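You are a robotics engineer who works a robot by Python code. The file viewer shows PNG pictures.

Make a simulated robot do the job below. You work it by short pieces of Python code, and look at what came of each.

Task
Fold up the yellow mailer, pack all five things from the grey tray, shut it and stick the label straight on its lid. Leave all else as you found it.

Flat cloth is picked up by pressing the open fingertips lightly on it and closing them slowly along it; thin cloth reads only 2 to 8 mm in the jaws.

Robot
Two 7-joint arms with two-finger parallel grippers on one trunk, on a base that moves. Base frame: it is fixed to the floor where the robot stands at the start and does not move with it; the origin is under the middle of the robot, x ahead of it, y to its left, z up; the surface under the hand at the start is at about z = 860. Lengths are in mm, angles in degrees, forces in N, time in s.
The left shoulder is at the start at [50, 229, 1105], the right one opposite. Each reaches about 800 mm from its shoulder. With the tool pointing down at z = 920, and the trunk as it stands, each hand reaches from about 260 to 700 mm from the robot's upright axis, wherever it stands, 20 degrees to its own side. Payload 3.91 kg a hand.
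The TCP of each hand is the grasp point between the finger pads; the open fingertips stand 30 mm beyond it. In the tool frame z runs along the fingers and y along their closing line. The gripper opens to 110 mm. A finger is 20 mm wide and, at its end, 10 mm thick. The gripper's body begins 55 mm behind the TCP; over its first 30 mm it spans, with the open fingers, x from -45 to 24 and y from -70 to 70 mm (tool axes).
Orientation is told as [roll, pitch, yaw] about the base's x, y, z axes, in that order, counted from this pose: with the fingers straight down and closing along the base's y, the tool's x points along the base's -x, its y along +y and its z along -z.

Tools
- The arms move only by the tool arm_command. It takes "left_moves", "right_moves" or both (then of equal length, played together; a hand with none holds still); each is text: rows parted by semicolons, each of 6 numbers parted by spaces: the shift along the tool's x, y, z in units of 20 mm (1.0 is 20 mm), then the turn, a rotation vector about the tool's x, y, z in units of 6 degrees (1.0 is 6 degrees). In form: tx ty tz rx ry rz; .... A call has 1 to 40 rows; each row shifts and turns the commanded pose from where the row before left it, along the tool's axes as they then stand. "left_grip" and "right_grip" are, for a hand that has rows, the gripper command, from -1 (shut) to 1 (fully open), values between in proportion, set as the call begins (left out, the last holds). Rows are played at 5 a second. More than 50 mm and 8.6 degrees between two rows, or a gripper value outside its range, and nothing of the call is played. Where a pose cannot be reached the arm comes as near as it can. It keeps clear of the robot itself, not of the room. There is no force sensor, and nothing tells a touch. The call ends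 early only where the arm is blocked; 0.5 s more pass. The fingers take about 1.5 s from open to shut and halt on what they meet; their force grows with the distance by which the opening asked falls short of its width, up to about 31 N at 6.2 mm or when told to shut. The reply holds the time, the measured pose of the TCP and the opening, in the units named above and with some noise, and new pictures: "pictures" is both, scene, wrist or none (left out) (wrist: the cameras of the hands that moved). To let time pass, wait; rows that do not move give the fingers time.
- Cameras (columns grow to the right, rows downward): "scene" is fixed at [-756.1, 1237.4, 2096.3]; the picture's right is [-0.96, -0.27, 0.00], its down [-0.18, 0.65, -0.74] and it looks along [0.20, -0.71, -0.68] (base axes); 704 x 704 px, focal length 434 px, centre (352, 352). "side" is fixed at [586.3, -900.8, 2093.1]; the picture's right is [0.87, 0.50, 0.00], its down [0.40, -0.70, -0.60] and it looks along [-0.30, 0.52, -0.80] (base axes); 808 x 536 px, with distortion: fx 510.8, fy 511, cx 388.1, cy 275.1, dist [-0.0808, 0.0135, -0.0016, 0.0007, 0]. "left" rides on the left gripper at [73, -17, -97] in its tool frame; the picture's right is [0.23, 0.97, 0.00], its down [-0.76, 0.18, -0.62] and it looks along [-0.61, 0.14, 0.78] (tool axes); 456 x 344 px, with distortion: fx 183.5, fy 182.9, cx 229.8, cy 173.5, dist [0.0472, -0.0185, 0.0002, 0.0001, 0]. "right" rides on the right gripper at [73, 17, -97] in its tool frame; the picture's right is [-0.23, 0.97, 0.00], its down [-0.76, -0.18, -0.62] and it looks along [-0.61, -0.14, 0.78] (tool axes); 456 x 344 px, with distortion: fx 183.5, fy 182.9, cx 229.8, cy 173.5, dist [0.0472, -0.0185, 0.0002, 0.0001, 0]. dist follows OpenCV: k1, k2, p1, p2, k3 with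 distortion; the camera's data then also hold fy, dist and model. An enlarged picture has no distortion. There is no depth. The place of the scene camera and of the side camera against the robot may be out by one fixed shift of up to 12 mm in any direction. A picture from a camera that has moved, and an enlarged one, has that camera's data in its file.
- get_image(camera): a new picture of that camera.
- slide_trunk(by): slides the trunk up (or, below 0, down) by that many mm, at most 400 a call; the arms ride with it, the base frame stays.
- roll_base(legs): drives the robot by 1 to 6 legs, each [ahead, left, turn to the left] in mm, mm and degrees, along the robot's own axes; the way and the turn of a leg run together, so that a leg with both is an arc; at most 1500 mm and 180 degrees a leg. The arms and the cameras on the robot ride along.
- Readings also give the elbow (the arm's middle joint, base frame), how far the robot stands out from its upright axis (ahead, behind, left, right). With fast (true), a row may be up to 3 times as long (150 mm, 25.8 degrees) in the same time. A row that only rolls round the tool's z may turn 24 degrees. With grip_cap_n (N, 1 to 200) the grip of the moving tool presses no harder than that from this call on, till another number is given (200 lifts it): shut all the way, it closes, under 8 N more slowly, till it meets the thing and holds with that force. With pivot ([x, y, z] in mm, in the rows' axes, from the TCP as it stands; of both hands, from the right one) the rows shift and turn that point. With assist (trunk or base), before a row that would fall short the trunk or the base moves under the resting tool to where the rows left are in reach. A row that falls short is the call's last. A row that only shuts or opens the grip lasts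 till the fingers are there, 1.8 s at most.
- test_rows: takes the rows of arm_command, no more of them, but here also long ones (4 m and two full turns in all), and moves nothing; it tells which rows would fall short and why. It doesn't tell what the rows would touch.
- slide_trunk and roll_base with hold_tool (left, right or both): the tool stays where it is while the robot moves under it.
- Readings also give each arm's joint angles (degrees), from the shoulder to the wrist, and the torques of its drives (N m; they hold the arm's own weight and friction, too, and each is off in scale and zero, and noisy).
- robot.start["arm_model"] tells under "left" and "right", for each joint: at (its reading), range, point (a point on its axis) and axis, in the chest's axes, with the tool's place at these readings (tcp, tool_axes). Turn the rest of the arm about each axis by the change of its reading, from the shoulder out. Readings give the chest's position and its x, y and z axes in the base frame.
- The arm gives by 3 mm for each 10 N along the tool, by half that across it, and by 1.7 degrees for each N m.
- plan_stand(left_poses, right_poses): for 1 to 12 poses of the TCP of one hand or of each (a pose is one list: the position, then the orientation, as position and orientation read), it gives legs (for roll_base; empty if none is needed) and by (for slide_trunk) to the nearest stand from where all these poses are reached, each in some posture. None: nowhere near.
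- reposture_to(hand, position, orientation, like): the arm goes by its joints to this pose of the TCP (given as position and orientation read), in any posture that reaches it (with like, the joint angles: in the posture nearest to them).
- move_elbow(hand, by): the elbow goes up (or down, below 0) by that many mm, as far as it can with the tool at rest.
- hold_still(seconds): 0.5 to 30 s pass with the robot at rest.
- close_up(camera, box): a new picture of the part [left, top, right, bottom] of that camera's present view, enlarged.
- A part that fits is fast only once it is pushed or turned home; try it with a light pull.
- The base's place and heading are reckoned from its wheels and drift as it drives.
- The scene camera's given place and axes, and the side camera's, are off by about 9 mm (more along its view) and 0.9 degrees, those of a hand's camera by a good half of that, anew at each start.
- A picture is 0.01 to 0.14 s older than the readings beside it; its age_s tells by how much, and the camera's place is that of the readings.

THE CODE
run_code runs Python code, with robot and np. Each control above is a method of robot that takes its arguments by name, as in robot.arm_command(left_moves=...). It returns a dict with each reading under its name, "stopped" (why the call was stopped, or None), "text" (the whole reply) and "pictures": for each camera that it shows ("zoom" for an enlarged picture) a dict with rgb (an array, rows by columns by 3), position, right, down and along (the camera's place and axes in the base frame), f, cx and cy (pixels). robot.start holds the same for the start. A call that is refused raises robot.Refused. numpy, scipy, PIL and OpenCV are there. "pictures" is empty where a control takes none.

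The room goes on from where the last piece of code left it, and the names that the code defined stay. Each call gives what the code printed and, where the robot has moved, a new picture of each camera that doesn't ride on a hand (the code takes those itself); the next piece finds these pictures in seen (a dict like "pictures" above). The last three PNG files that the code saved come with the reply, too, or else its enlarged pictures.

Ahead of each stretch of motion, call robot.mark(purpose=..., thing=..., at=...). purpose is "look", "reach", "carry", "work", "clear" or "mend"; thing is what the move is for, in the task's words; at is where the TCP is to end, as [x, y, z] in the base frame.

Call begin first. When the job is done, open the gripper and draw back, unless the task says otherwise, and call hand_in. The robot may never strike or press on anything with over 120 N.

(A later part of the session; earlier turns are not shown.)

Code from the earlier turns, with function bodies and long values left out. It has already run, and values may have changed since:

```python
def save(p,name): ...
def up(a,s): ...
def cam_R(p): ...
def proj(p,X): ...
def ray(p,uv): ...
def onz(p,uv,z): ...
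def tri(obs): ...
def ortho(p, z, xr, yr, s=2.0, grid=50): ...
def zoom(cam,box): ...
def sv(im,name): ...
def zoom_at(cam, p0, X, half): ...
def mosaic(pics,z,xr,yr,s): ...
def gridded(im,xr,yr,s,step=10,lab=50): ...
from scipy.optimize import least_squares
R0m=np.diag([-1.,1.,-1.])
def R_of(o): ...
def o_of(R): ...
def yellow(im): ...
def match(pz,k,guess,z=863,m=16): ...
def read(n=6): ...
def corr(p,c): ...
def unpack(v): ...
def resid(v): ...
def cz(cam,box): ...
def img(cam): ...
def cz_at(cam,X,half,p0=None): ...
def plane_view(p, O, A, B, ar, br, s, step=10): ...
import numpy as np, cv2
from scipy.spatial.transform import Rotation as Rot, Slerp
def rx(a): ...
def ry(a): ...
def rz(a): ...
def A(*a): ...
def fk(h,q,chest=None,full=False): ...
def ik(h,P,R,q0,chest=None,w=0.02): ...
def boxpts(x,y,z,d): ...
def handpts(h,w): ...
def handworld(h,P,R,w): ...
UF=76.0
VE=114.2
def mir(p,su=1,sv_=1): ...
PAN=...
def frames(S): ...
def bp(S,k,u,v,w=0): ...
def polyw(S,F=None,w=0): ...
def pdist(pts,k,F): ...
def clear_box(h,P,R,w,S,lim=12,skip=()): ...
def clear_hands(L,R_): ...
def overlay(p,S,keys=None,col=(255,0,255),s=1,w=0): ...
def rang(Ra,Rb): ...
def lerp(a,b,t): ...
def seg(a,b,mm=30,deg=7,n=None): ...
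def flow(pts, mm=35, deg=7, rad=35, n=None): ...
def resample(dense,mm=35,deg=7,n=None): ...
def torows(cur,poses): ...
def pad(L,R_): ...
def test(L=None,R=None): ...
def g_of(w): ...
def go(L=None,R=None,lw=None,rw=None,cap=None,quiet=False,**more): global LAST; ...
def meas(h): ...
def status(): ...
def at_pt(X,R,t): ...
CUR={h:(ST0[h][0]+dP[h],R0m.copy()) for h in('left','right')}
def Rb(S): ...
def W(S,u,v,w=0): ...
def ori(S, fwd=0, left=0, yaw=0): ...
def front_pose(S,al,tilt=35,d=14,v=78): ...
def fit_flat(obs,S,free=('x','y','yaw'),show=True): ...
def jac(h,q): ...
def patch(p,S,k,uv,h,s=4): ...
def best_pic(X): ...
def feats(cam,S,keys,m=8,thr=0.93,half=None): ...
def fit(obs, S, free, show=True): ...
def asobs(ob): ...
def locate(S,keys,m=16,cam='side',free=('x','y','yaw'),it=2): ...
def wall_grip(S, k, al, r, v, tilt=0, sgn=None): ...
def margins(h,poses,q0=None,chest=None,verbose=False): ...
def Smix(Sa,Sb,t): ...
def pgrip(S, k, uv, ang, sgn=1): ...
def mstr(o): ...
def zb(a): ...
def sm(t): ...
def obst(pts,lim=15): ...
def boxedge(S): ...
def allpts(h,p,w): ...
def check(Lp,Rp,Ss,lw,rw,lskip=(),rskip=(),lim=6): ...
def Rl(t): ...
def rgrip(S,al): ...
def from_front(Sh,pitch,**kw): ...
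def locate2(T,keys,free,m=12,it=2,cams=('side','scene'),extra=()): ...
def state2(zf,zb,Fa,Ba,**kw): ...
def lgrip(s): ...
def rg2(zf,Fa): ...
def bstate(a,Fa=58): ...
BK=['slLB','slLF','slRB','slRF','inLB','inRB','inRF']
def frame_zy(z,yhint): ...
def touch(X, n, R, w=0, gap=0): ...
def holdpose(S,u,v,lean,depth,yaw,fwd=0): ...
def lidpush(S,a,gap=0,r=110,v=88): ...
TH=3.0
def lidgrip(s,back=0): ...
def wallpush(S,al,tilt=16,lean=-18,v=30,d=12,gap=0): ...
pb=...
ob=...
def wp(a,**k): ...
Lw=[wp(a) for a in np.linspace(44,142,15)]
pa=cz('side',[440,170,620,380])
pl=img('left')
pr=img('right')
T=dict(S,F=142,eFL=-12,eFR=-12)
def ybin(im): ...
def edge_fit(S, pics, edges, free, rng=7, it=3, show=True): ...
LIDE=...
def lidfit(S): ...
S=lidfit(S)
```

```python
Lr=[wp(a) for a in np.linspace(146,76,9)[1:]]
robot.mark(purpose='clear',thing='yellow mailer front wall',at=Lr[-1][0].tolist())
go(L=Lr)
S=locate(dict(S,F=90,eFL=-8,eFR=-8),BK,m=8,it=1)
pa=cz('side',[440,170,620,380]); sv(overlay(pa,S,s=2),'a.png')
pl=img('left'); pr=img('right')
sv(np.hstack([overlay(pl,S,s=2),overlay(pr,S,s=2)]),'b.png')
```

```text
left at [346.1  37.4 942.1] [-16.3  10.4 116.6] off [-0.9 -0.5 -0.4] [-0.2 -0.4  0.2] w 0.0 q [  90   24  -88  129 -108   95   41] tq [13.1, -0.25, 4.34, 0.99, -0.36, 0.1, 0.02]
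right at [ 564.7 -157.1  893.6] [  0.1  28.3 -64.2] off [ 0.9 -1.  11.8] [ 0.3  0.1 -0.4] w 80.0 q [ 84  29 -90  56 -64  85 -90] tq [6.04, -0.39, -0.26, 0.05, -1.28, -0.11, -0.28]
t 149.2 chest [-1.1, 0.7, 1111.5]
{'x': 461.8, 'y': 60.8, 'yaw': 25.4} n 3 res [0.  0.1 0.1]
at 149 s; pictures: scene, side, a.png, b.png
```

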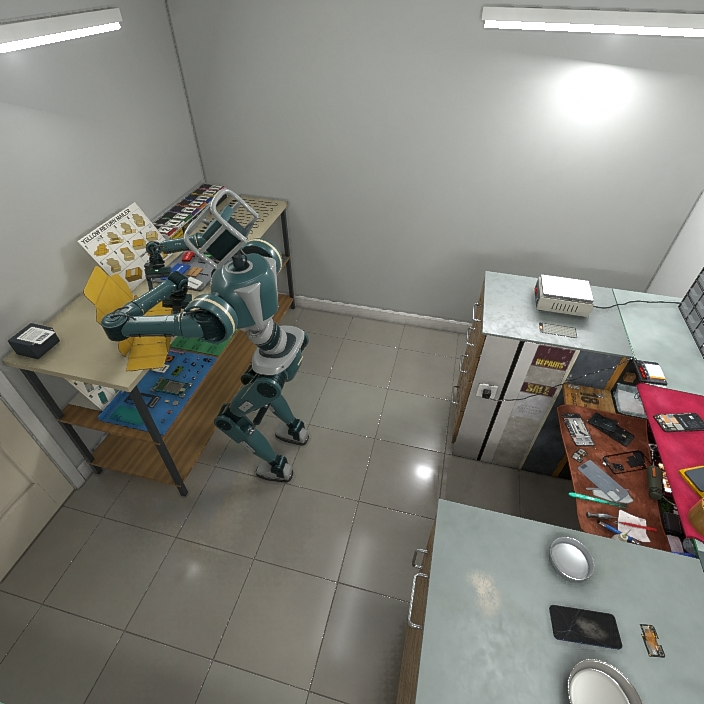

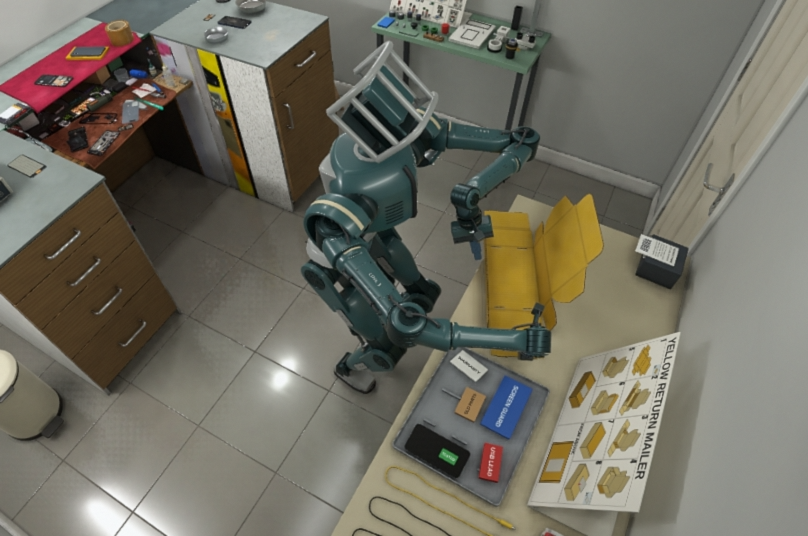

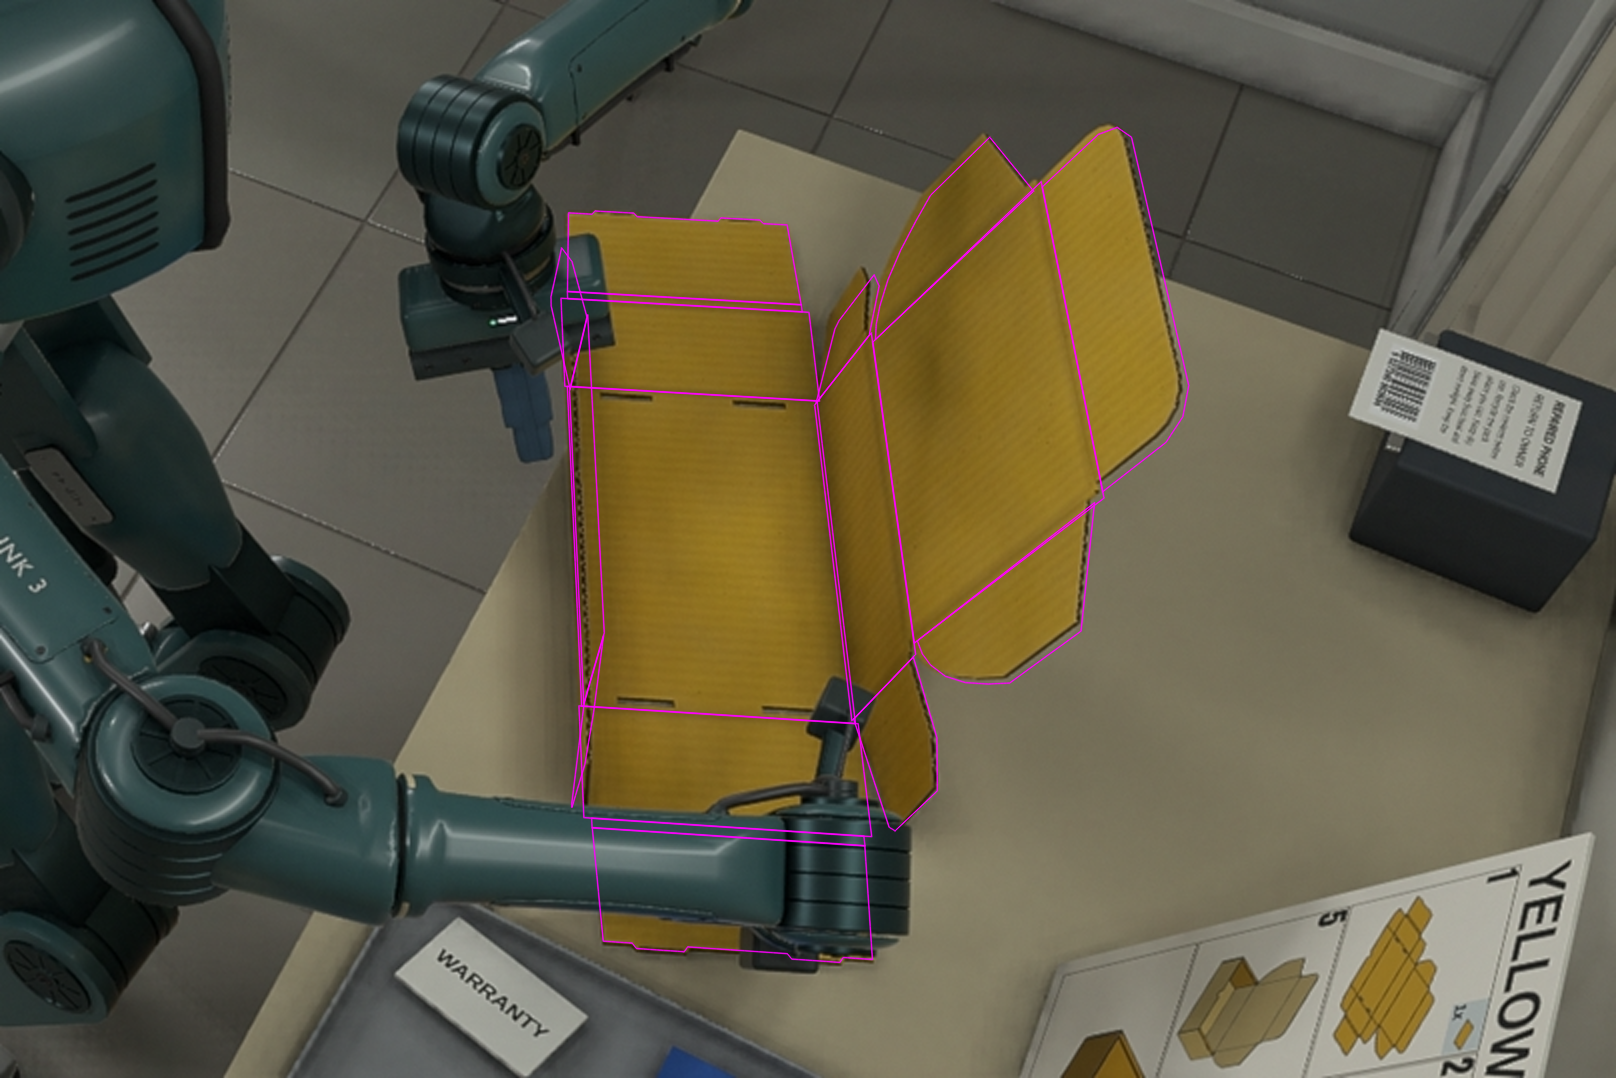

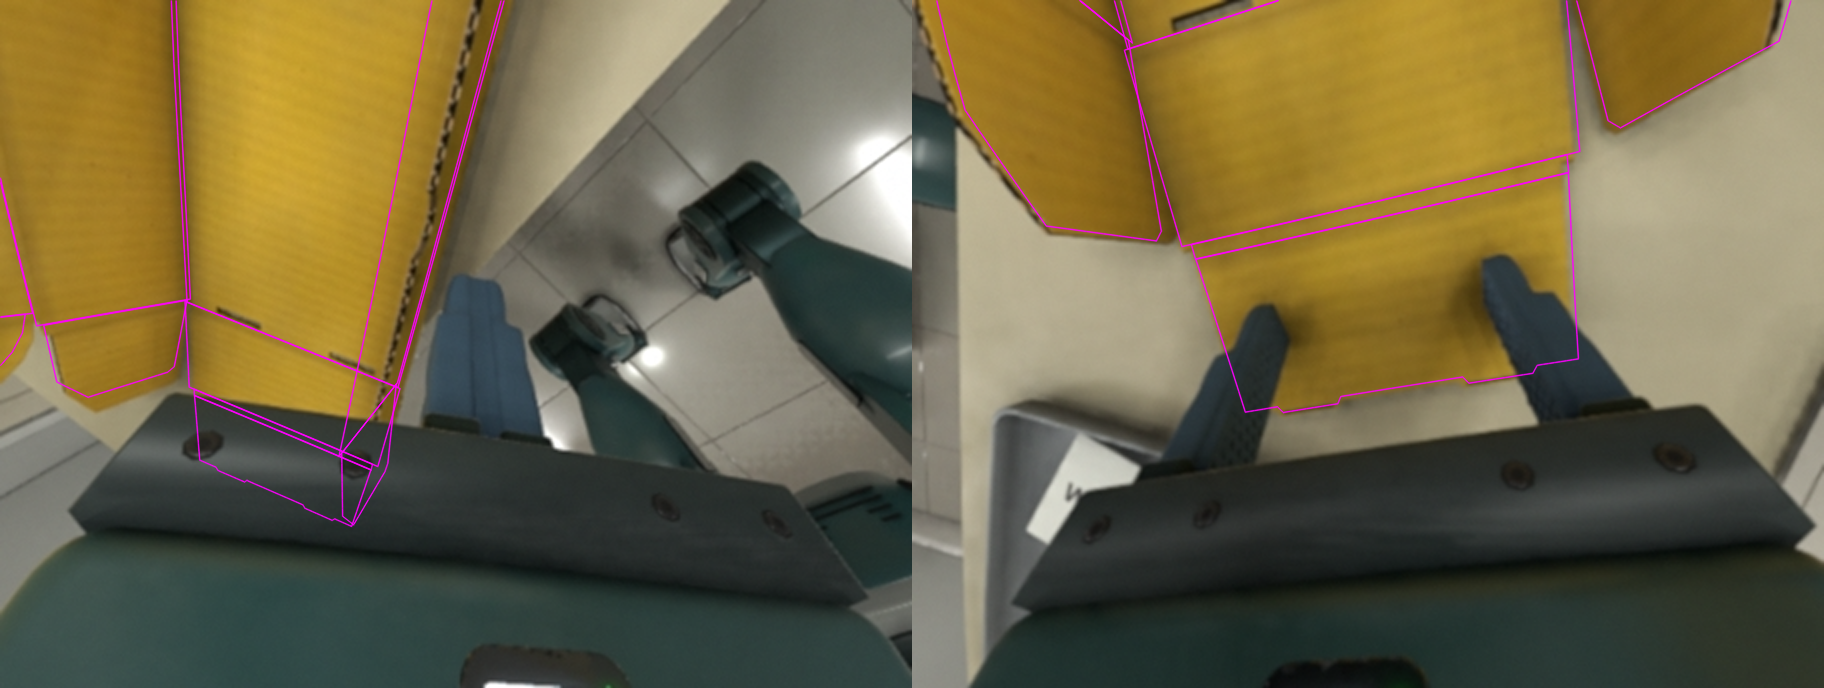

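```python
S=lidfit(dict(S,B=79,eBL=-10,eBR=-10))
ob=[(pl,'F',(-147,v,-1.5),uv) for v,uv in ()]
def line_obs_fit(S,obs,free):
    # obs: (picture, panel, point a, point b, pixel on that edge)
    def f(v):
        T=dict(S); T.update(zip(free,v)); F=frames(T); r=[]
        for p,k,a,b,uv in obs:
            Xa=F[k][0]@A(*a)+F[k][1]; Xb=F[k][0]@A(*b)+F[k][1]; d=ray(p,uv); n=np.cross(d,Xb-Xa); r.append((Xa-p['position'])@n/np.linalg.norm(n))
        return np.array(r+list(0.01*(v-v0)))
    v0=np.array([S.get(k,0) for k in free],float); s=least_squares(f,v0); T=dict(S); T.update(zip(free,map(float,s.x))); print({k:round(T[k],1) for k in free},s.fun[:len(obs)].round(1)); return T
FT=((-147,-100,-1.5),(-147,100,-1.5))
S=line_obs_fit(S,[(pl,'F',*FT,A(472,10)/2),(pl,'F',*FT,A(437,170)/2),(pl,'F',*FT,A(387,385)/2),(pa,'F',*FT,A(586,640)/2),(pa,'F',*FT,A(578,420)/2)],('F',))
S=fit([(pr,'eFR',(-127,-186.2,0),A(1050-912,229)/2),(pr,'eFR',(-82,-186.2,0),A(1168-912,240)/2)],S,('eFR',)); S['eFL']=S['eFR']
def earpush(S,k,ga,R,wall=None,s=52,r=20,gap=0):
    T=dict(S); T[k]=ga
    if wall is not None: T[k[1]]=wall
    su=-1 if k[1]=='F' else 1; sv_=1 if k[2]=='L' else -1
    Re,t=frames(T)[k]; X=Re@A(su*(UF+r),sv_*(VE+s),-TH)+t
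    return touch(X,-Re[:,2],R,gap=gap),T
def earR(S,k,ga,tilt=14,yaw=90,extra=0):
    # tool tipped toward the ear by tilt, so that only the fingertip touches
    su=-1 if k[1]=='F' else 1; sv_=1 if k[2]=='L' else -1; g=np.radians(ga)
    n=A(-su*np.cos(g),-sv_*np.sin(g),0)   # way of the push, blank axes
    z=A(0,0,-1)+np.tan(np.radians(tilt))*n+A(0,-sv_*np.tan(np.radians(extra)),0); z/=np.linalg.norm(z)
    ax=np.cross(A(0,0,-1),z); Rt=Rot.from_rotvec(ax/np.linalg.norm(ax)*np.arccos(-z[2])).as_matrix()
    return Rb(S)@Rt@rz(yaw)@R0m
gs=np.linspace(-4,150,15)
pe=[earpush(S,'eFL',g,earR(S,'eFL',g,tilt=np.interp(g,[0,60,150],[-3,8,12])),wall=min(89,S['F']+max(0,g+4)/8)) for g in gs]
for (p,T),g in zip(pe,gs): print(round(g),p[0].round(),clear_box('left',*p,0,T,lim=6))
print(mstr(margins('left',[p for p,_ in pe])))
```

```text
{'B': 77.6, 'lid': -9.8, 'eBR': -12.0, 'eBL': -11.1} n 116 rms 1.06
{'F': 82.5} [-0.2  0.9  2.4 -0.9 -2.2]
{'eFR': -3.2} n 2 res [0.9 0.7]
-4 [309. 169. 910.] [('f-', 'eFL', -1.5), ('f+', 'eFL', 1.8)]
7 [314. 180. 911.] [('f-', 'eFL', -1.5), ('f+', 'eFL', 2.9)]
18 [322. 186. 911.] [('f-', 'eFL', -1.5), ('f+', 'eFL', 5.5)]
29 [331. 188. 911.] [('f-', 'eFL', -1.3)]
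40 [341. 187. 910.] [('f-', 'eFL', -1.0)]
51 [350. 185. 909.] [('f-', 'eFL', -0.7), ('f+', 'eFL', 5.6)]
62 [358. 182. 909.] [('f-', 'eFL', -0.5), ('f+', 'eFL', 4.1)]
73 [367. 177. 909.] [('f-', 'eFL', -0.4), ('f+', 'eFL', 2.5)]
84 [377. 171. 909.] [('f-', 'eFL', -0.2), ('f+', 'eFL', 0.9)]
95 [389. 166. 909.] [('f-', 'eFL', 0.7), ('f+', 'eFL', -0.2)]
106 [397. 159. 908.] [('f-', 'eFL', 2.4), ('f+', 'eFL', -0.4)]
117 [400. 149. 908.] [('f-', 'eFL', 3.9), ('f+', 'eFL', -0.5)]
128 [400. 140. 908.] [('f-', 'eFL', 5.3), ('f+', 'eFL', -0.7)]
139 [398. 130. 907.] [('f+', 'eFL', -0.8)]
150 [395. 121. 907.] [('f+', 'eFL', -1.0)]
0/j4:9 0/j4:9 0/j4:9 0/j4:10 0/j4:10 0/j4:11 0/j4:12 0/j4:14 0/j4:17 0/j4:21 0/j4:24 0/j4:26 0/j4:28 0/j6:29 0/j6:28 | [ 83.  43. -83. 112. -84.  87.   4.]
at 149 s; pictures: 771_zoom.png, 772_zoom.png
```

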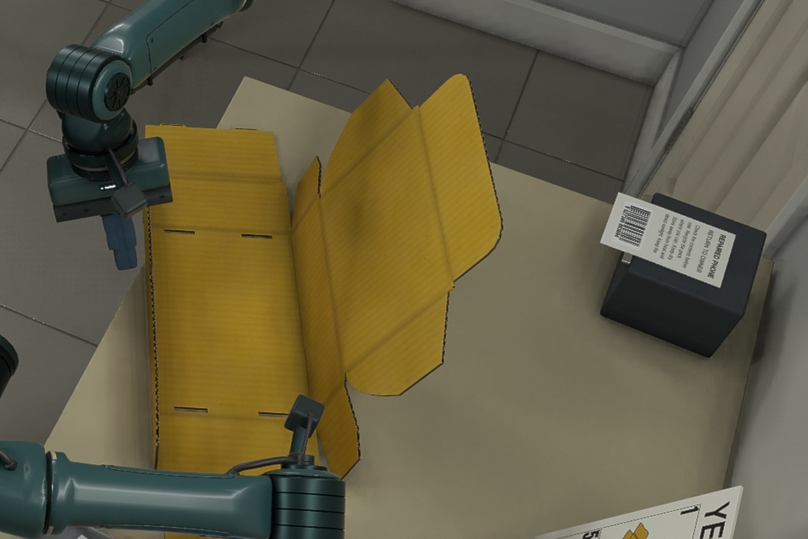

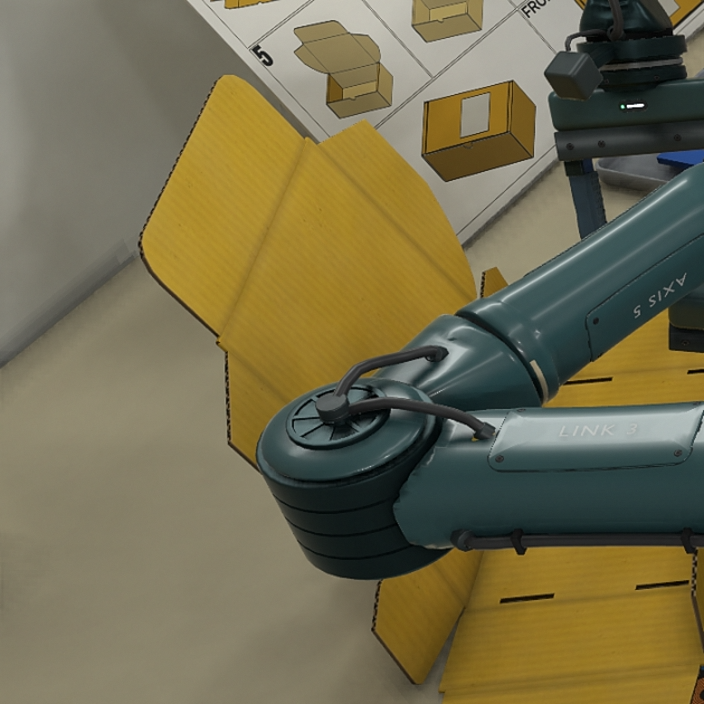

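```python
gs=np.linspace(-4,157,16)
def efl(g,gap=0): return earpush(S,'eFL',g,earR(S,'eFL',g,tilt=np.interp(g,[-4,60,150],[-3,8,12])),wall=min(87,S['F']+max(0,g+4)/8),r=14,gap=gap)
pe=[efl(g) for g in gs]; st=efl(-4,gap=12)[0]
c0=CUR['left']; m=lerp(c0,st,0.5); m=(m[0]+Rb(S)@A(-8,0,0),m[1])
Lp=flow([c0,m,st],mm=32,rad=30)
check(Lp,None,S,0,80,rskip=('iR','table'),lim=5)
for p,T in pe: check([p],None,T,0,80,lskip=('eFL',),rskip=('iR','table'),lim=5)
Le=[p for p,_ in pe]
r=test(Lp+Le)
if 'every row' in r['text']:
    robot.mark(purpose='work',thing='yellow mailer ears',at=Le[-1][0].tolist())
    go(L=Lp+Le)
    T=pe[-1][1]
    pa=cz('side',[450,180,570,280]); sv(overlay(pa,T,s=1.6),'a.png')
    pl=img('left'); sv(overlay(pl,T,s=2),'b.png')
    pb=cz_at('scene',W(S,-40,100,30),32); sv(overlay(pb,T,s=1.3),'c.png')
```

```text
4 [('l', [('f-', 'eFL', -0.7)], [])]
every row is in reach
left at [391.7 113.2 903.2] [ 10.9   4.6 116. ] off [ 0.3 -1.5  1.1] [ 0.1 -0.1  0.2] w 0.0 q [ 83  41 -85 111 -84  87   5] tq [14.68, 0.06, 4.63, 2.25, 0.16, -0.22, 0.06]
right at [ 564.7 -157.1  893.6] [  0.1  28.3 -64.2] off [ 0.9 -1.  11.8] [ 0.3  0.1 -0.4] w 80.0 q [ 85  29 -89  56 -64  86 -90] tq [5.93, -0.56, -0.32, -0.27, -1.23, -0.11, -0.29]
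t 153.8 chest [-2.0, 0.6, 1104.3]
at 154 s; pictures: scene, side, a.png, b.png, c.png
```

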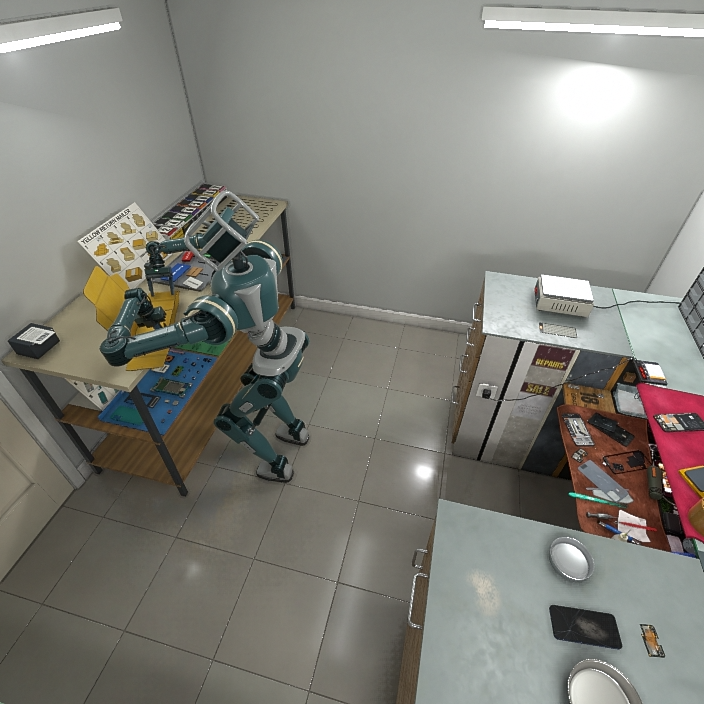

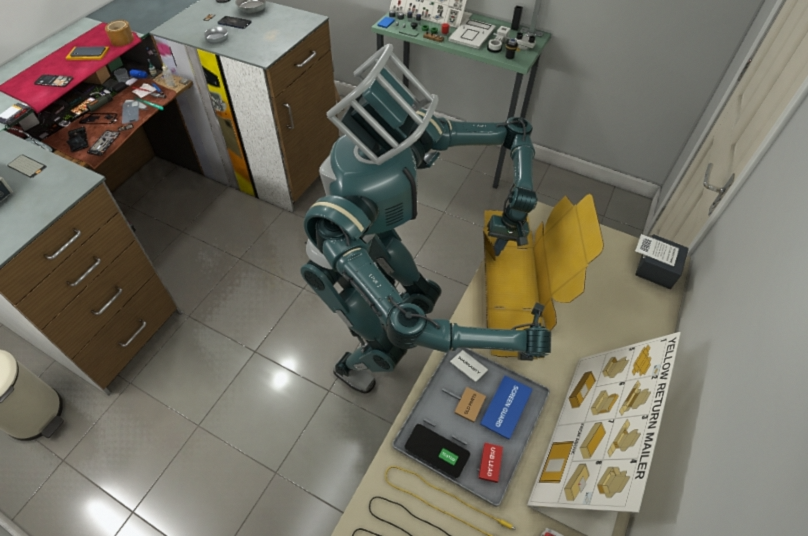

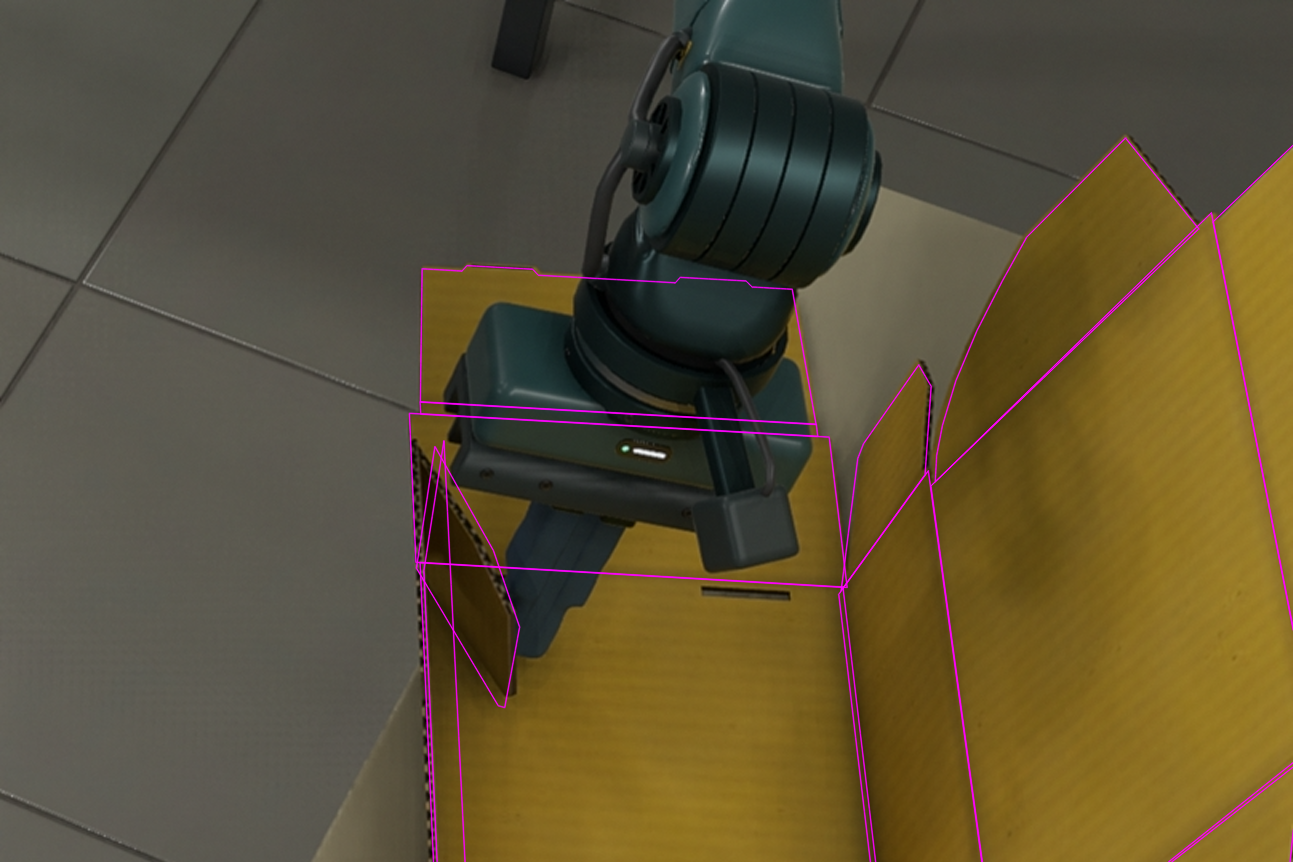

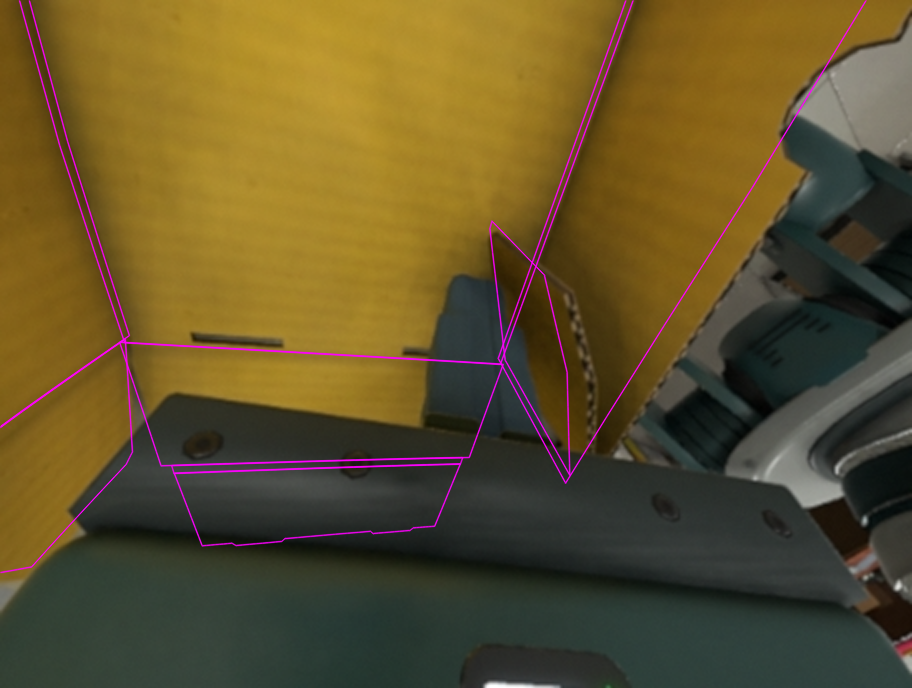

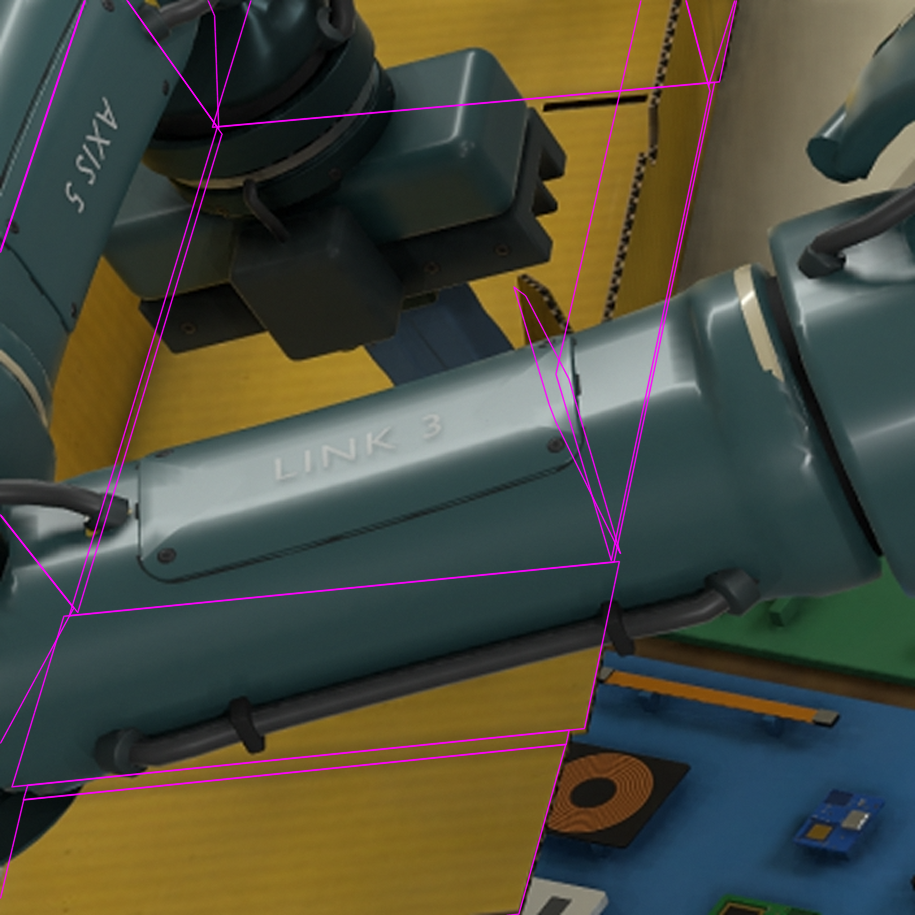

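```python
import os
p1=cz('side',[430,150,680,390]); p2=cz('scene',[40,240,210,390]); pl=img('left')
T=dict(S,eFL=150,F=78)
sv(overlay(p1,T),'a.png'); sv(overlay(p2,T),'b.png'); sv(up(pl['rgb'],2),'c.png')
```

```text
at 154 s; pictures: a.png, b.png, c.png
```

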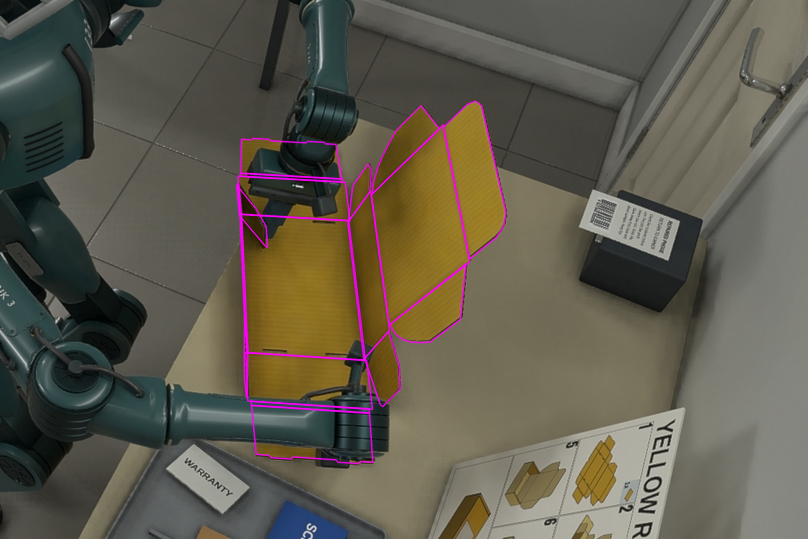

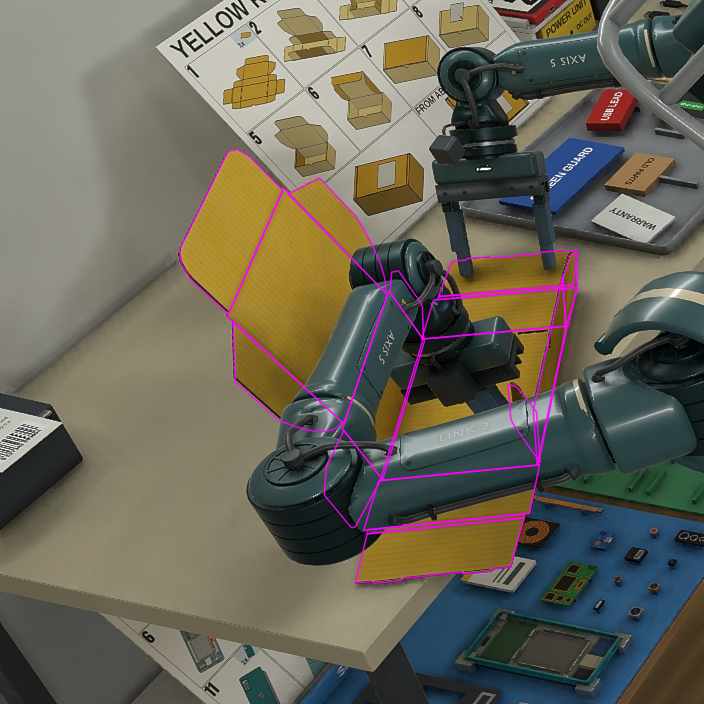

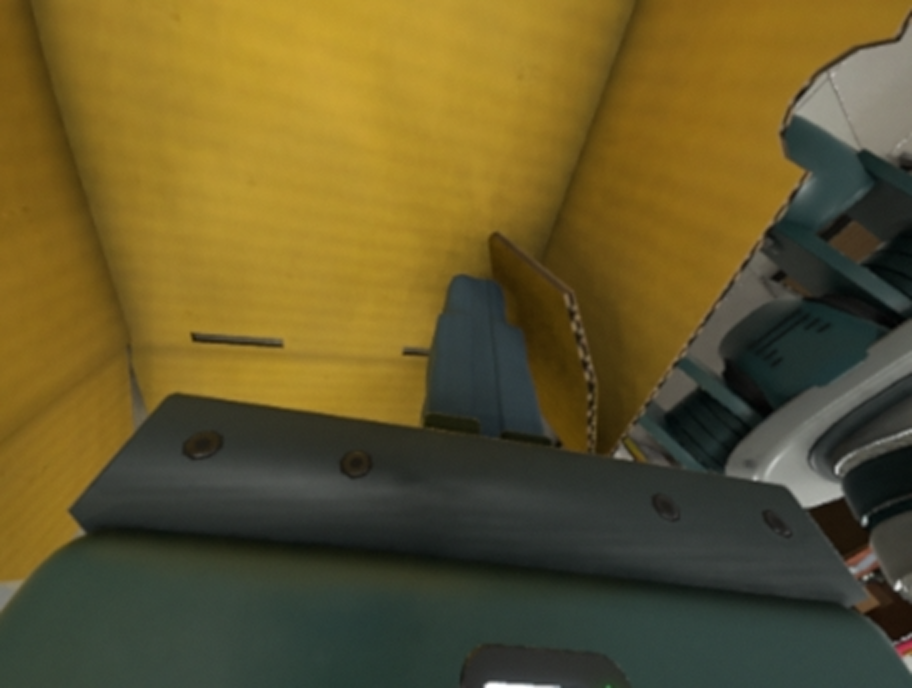

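```python
pz=cz('left',[200,80,340,240])
T=dict(S,eFL=150,F=78)
sv(overlay(pz,T,keys=['eFL','F','base']),'a.png')
print(pz['rgb'].shape)
obs=[(pl,'eFL',(-82,186.2,-1.5),A(495,236)/2),(pl,'eFL',(-127,186.2,-1.5),A(569,293)/2),(pl,'eFL',(-141,162,-1.5),A(592,384)/2)]
T2=fit(obs,T,('eFL','F'))
sv(overlay(pl,T2,s=2),'b.png')
```

```text
(347, 456, 3)
{'eFL': 154.3, 'F': 76.2} n 3 res [3.1 0.4 1.6]
at 154 s; pictures: a.png, b.png
```

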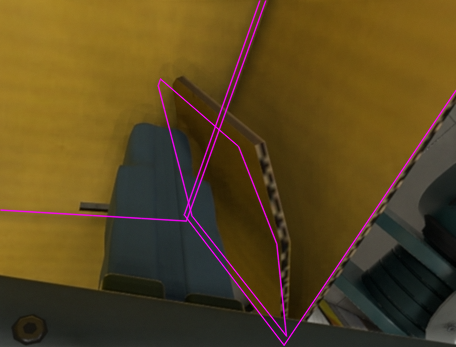

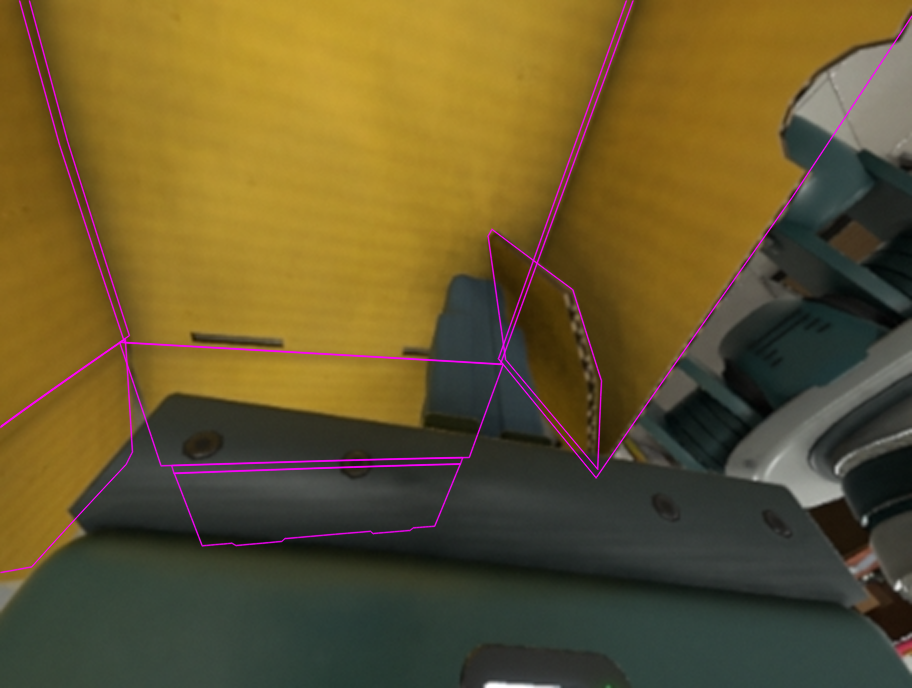

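```python
def ebl(g,gap=0,s=52):
    R=earR(S,'eBL',g,tilt=np.interp(g,[-12,60,150],[-6,8,12]),yaw=0,extra=np.interp(g,[-12,10,90],[46,44,0]))
    return earpush(S,'eBL',g,R,wall=np.interp(g,[-12,40,100,155],[S['B'],S['B']+4,S['B']+2,S['B']-3]),r=14,s=s,gap=gap)
back=[efl(g)[0] for g in (145,130,115,100,85)]
S1=dict(S,eFL=92,F=81)
p0=ebl(-12,gap=8)[0]
via1=at_pt(W(S,25,185,24),lerp(back[-1],p0,0.55)[1],(0,0,30))
via2=at_pt(W(S,100,222,20),lerp(back[-1],p0,0.95)[1],(0,0,30))
via3=at_pt(W(S,116,195,16),p0[1],(0,0,30))
tr=flow([back[-1],via1,via2,via3,p0],mm=30,deg=8,rad=20)
gs=[-12,0,12,24,36,48,60,72,84,96,108,120,132,142,150,157]
push=[ebl(g) for g in gs]
print(len(tr)); 
check(tr,None,S1,0,80,rskip=('iR','sR','oR','table'),lim=7)
print('push'); check([p for p,_ in push],None,[dict(T,eFL=92,F=81) for _,T in push],0,80,rskip=('iR','sR','oR','table'),lim=7)
path=back+tr+[p for p,_ in push]
print(mstr(margins('left',path)))
print([round(rang(a[1],b[1]),1) for a,b in zip(path[:-1],path[1:])])
r=test(L=path[:40])
print(((p0[0]+p0[1]@A(0,0,30)-W(S,0,0))@Rb(S)).round(1))
```

```text
14
12 [('l', [('f-', 'eBL', 6.0)], [])]
13 [('l', [('f-', 'eBL', -1.5), ('f+', 'eBL', -0.3)], [('table', np.float64(1.9))])]
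push
0 [('l', [('f-', 'eBL', -1.5), ('f+', 'eBL', -1.3)], [('table', np.float64(3.6))])]
1 [('l', [('f-', 'eBL', -1.5), ('f+', 'oL', 3.6), ('f+', 'eBL', -1.3)], [('table', np.float64(3.3))])]
2 [('l', [('f-', 'eBL', -1.4), ('f+', 'oL', 1.5), ('f+', 'eBL', 2.4)], [('table', np.float64(4.3))])]
3 [('l', [('f-', 'eBL', -0.5), ('f+', 'oL', 3.9), ('f+', 'eBL', 3.7)], [('table', np.float64(6.7))])]
4 [('l', [('f-', 'eBL', -0.7), ('f+', 'oL', 5.8), ('f+', 'eBL', 4.9)], [])]
5 [('l', [('f-', 'eBL', -0.8), ('f+', 'eBL', 6.2)], [])]
6 [('l', [('f-', 'eBL', -1.0), ('body', 'dL', 5.3)], [])]
7 [('l', [('f-', 'eBL', -1.0)], [])]
8 [('l', [('f-', 'eBL', -1.1)], [])]
9 [('l', [('f-', 'eBL', -1.1)], [])]
10 [('l', [('f-', 'eBL', -1.0)], [])]
11 [('l', [('f-', 'eBL', -1.0)], [])]
12 [('l', [('f-', 'eBL', -0.9), ('f+', 'eBL', 6.2)], [])]
13 [('l', [('f-', 'eBL', -0.8), ('f+', 'eBL', 5.0)], [])]
14 [('l', [('f-', 'eBL', -0.7), ('f+', 'eBL', 4.0)], [])]
15 [('l', [('f-', 'eBL', -0.6), ('f+', 'eBL', 3.0)], [])]
0/j6:29 0/j4:29 0/j4:26 0/j4:22 0/j4:18 0/j4:16 0/j4:14 0/j4:13 0/j4:12 0/j4:11 0/j4:12 0/j4:13 0/j4:16 0/j4:19 0/j4:24 0/j4:29 0/j7:30 0/j7:25 0/j7:30 0/j7:31 0/j7:33 0/j4:33 0/j4:32 0/j4:31 0/j4:31 0/j4:31 0/j4:30 0/j4:30 0/j4:28 0/j4:28 0/j4:28 0/j4:29 0/j4:31 0/j4:32 0/j6:32 | [  92.   41.  -95.  109. -101.   82.  -85.]
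[np.float64(3.1), np.float64(2.9), np.float64(2.7), np.float64(2.5), np.float64(7.6), np.float64(7.6), np.float64(7.6), np.float64(7.6), np.float64(7.6), np.float64(7.6), np.float64(7.6), np.float64(7.6), np.float64(7.6), np.float64(7.6), np.float64(7.6), np.float64(7.6), np.float64(4.4), np.float64(0.4), np.float64(0.0), np.float64(2.3), np.float64(2.8), np.float64(6.4), np.float64(5.7), np.float64(4.7), np.float64(3.9), np.float64(5.2), np.float64(5.6), np.float64(3.3), np.float64(2.1), np.float64(2.2), np.float64(2.3), np.float64(2.0), np.float64(1.7), np.float64(1.5)]
every row is in reach
[109.  164.    7.1]
at 154 s; pictures: scene, side
```

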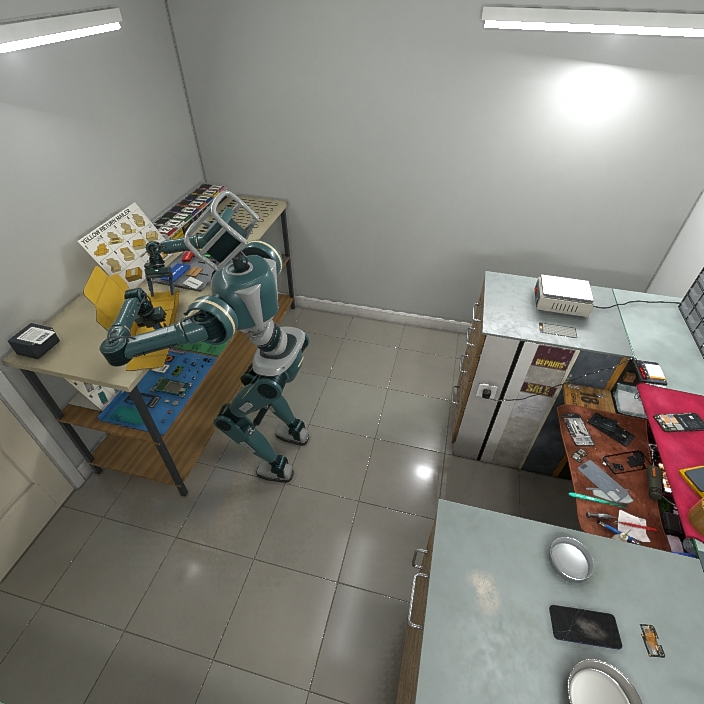

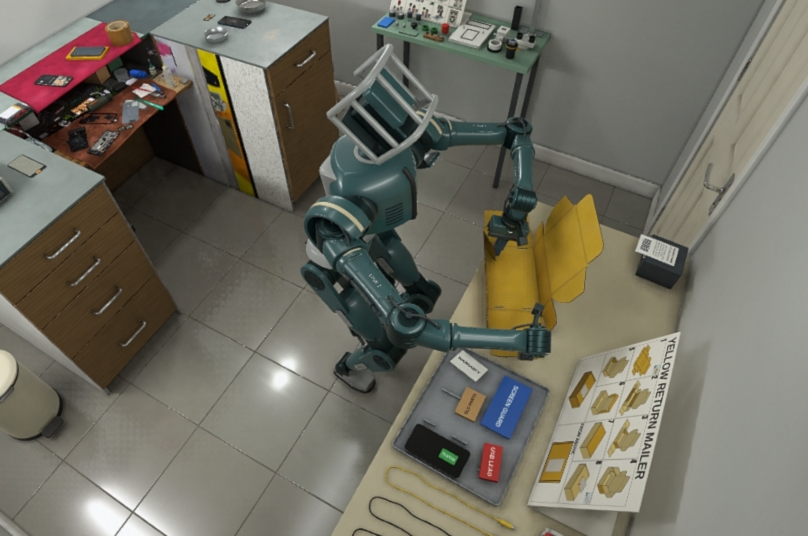

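```python
def ebl(g,gap=0,s=52):
    R=earR(S,'eBL',g,tilt=np.interp(g,[-12,25,60,150],[26,14,9,12]),yaw=0,extra=np.interp(g,[-12,20,95],[46,44,0]))
    return earpush(S,'eBL',g,R,wall=np.interp(g,[-12,40,100,155],[S['B'],S['B']+4,S['B']+2,S['B']-3]),r=np.interp(g,[-12,40,80],[22,19,14]),s=s,gap=gap)
p0=ebl(-12,gap=7)[0]
via1=at_pt(W(S,25,185,26),lerp(back[-1],p0,0.45)[1],(0,0,30))
via2=at_pt(W(S,92,226,24),lerp(back[-1],p0,0.85)[1],(0,0,30))
via3=at_pt(W(S,122,200,19),p0[1],(0,0,30))
tr=flow([back[-1],via1,via2,via3,p0],mm=30,deg=8,rad=20)
push=[ebl(g) for g in gs]
print(len(tr)); 
check(tr,None,S1,0,80,rskip=('iR','sR','oR','table'),lim=7)
print('push'); check([p for p,_ in push],None,[dict(T,eFL=92,F=81) for _,T in push],0,80,rskip=('iR','sR','oR','table'),lim=7)
path=back+tr+[p for p,_ in push]
print(mstr(margins('left',path)))
print(max([round(rang(a[1],b[1]),1) for a,b in zip(path[:-1],path[1:])]))
r=test(L=path[:40])
print(((p0[0]+p0[1]@A(0,0,30)-W(S,0,0))@Rb(S)).round(1))
```

```text
14
push
0 [('l', [('f-', 'eBL', 1.3), ('f+', 'eBL', -0.2), ('body', 'dL', 2.3)], [])]
1 [('l', [('f-', 'eBL', -0.1), ('f+', 'eBL', 0.2)], [])]
2 [('l', [('f-', 'eBL', -0.3), ('f+', 'oL', 6.7), ('f+', 'eBL', 1.5)], [])]
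3 [('l', [('f-', 'eBL', -0.5), ('f+', 'oL', 5.2), ('f+', 'eBL', 2.9)], [])]
4 [('l', [('f-', 'eBL', -0.7), ('f+', 'eBL', 4.3), ('body', 'dL', 6.4)], [])]
5 [('l', [('f-', 'eBL', -0.9), ('f+', 'eBL', 5.7)], [])]
6 [('l', [('f-', 'eBL', -1.0)], [])]
7 [('l', [('f-', 'eBL', -1.1)], [])]
8 [('l', [('f-', 'eBL', -1.1)], [])]
9 [('l', [('f-', 'eBL', -1.1)], [])]
10 [('l', [('f-', 'eBL', -1.0)], [])]
11 [('l', [('f-', 'eBL', -1.0)], [])]
12 [('l', [('f-', 'eBL', -0.9), ('f+', 'eBL', 6.2)], [])]
13 [('l', [('f-', 'eBL', -0.8), ('f+', 'eBL', 5.0)], [])]
14 [('l', [('f-', 'eBL', -0.7), ('f+', 'eBL', 4.0)], [])]
15 [('l', [('f-', 'eBL', -0.6), ('f+', 'eBL', 3.0)], [])]
0/j6:29 0/j4:29 0/j4:26 0/j4:22 0/j4:18 0/j4:17 0/j4:17 0/j4:17 0/j4:18 0/j4:20 0/j4:24 0/j4:28 0/j4:33 0/j4:38 0/j4:45 0/j7:39 0/j7:30 0/j7:25 0/j7:28 0/j7:29 0/j7:28 0/j7:27 0/j7:31 0/j4:36 0/j4:33 0/j4:30 0/j4:29 0/j4:29 0/j4:28 0/j4:27 0/j4:28 0/j4:29 0/j6:30 0/j6:29 0/j6:28 | [  87.   41.  -88.  109. -104.   86.  -86.]
7.4
every row is in reach
[109.8 157.8  15.4]
at 154 s; pictures: scene, side
```

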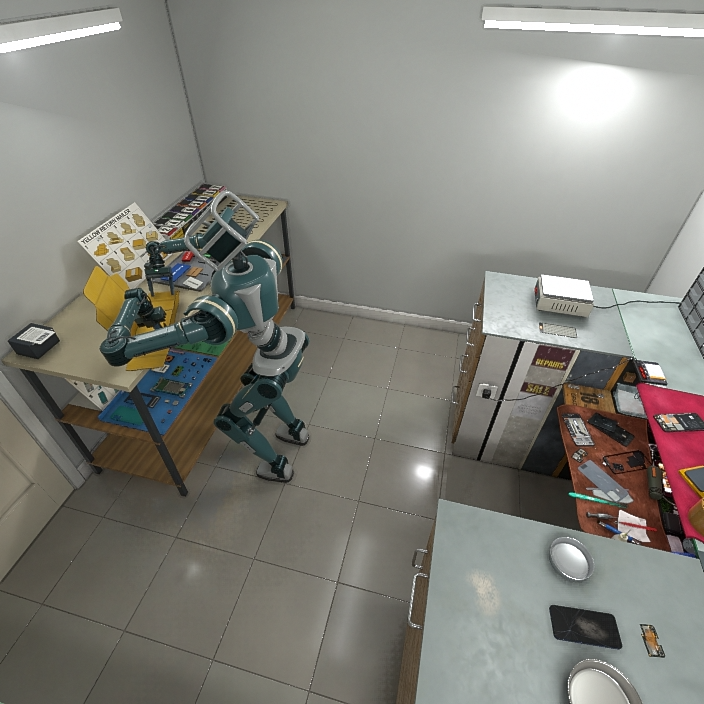

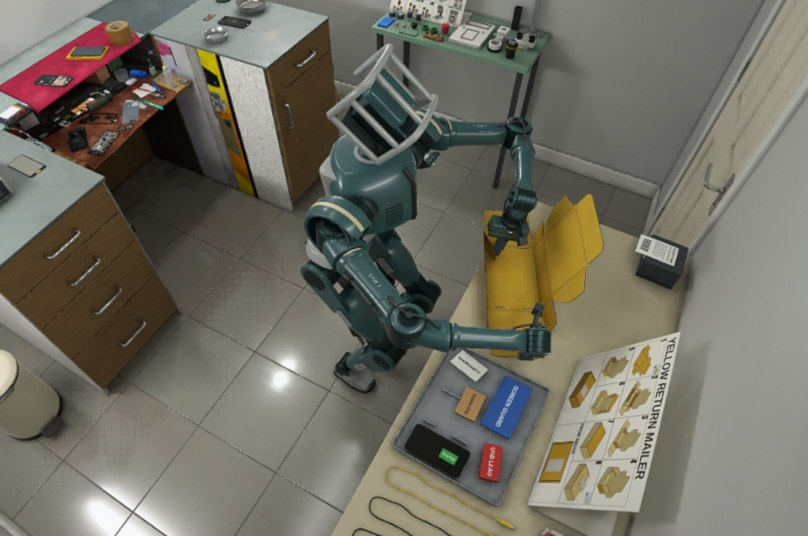

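```python
def ebl(g,gap=0,s=52):
    R=earR(S,'eBL',g,tilt=np.interp(g,[-12,25,60,150],[29,14,9,12]),yaw=0,extra=np.interp(g,[-12,25,100],[53,47,0]))
    return earpush(S,'eBL',g,R,wall=np.interp(g,[-12,40,100,155],[S['B'],S['B']+4,S['B']+2,S['B']-3]),r=np.interp(g,[-12,40,80],[23,20,14]),s=s,gap=gap)
p0=ebl(-12,gap=7)[0]
via1=at_pt(W(S,25,185,26),lerp(back[-1],p0,0.45)[1],(0,0,30))
via2=at_pt(W(S,92,226,25),lerp(back[-1],p0,0.85)[1],(0,0,30))
via3=at_pt(W(S,122,200,21),p0[1],(0,0,30))
tr=flow([back[-1],via1,via2,via3,p0],mm=30,deg=8,rad=20)
push=[ebl(g) for g in gs]
check(tr,None,S1,0,80,rskip=('iR','sR','oR','table'),lim=6)
check([p for p,_ in push],None,[dict(T,eFL=92,F=81) for _,T in push],0,80,lskip=('eBL',),rskip=('iR','sR','oR','table'),lim=6)
print(max([round(rang(a[1],b[1]),1) for a,b in zip(([p0]+[p for p,_ in push])[:-1],[p for p,_ in push])]))
robot.mark(purpose='work',thing='yellow mailer: front-left ear',at=list(CUR['left'][0].round()))
LAST=robot.hold_still(seconds=13)
robot.mark(purpose='reach',thing='yellow mailer: back-left ear',at=list(p0[0].round()))
go(L=back+tr)
p1=cz('side',[430,150,680,390]); p2=cz('scene',[40,240,210,390]); pl=img('left')
sv(overlay(p1,S1),'a.png'); sv(overlay(p2,S1),'b.png'); sv(overlay(pl,S1,s=2),'c.png')
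```

```text
3 [('l', [('f+', 'oL', 5.6)], [])]
7.0
left at [492.6 276.2 895.7] [-50.6  18.9  16.5] off [-0.2  1.3 -1.1] [-0.1 -0.2  0.2] w 0.0 q [  69   63  -78   80  -45   70 -151] tq [13.07, 3.81, 5.15, 2.52, 0.94, -0.09, 0.08]
right at [ 564.7 -157.   893.6] [  0.1  28.3 -64.1] off [ 0.9 -0.9 11.8] [ 0.3  0.1 -0.3] w 80.0 q [ 85  29 -90  56 -64  85 -90] tq [6.09, -0.29, -0.11, -0.04, -1.24, -0.13, -0.26]
t 171.0 chest [-1.5, -0.6, 1106.8]
at 171 s; pictures: scene, side, a.png, b.png, c.png
```

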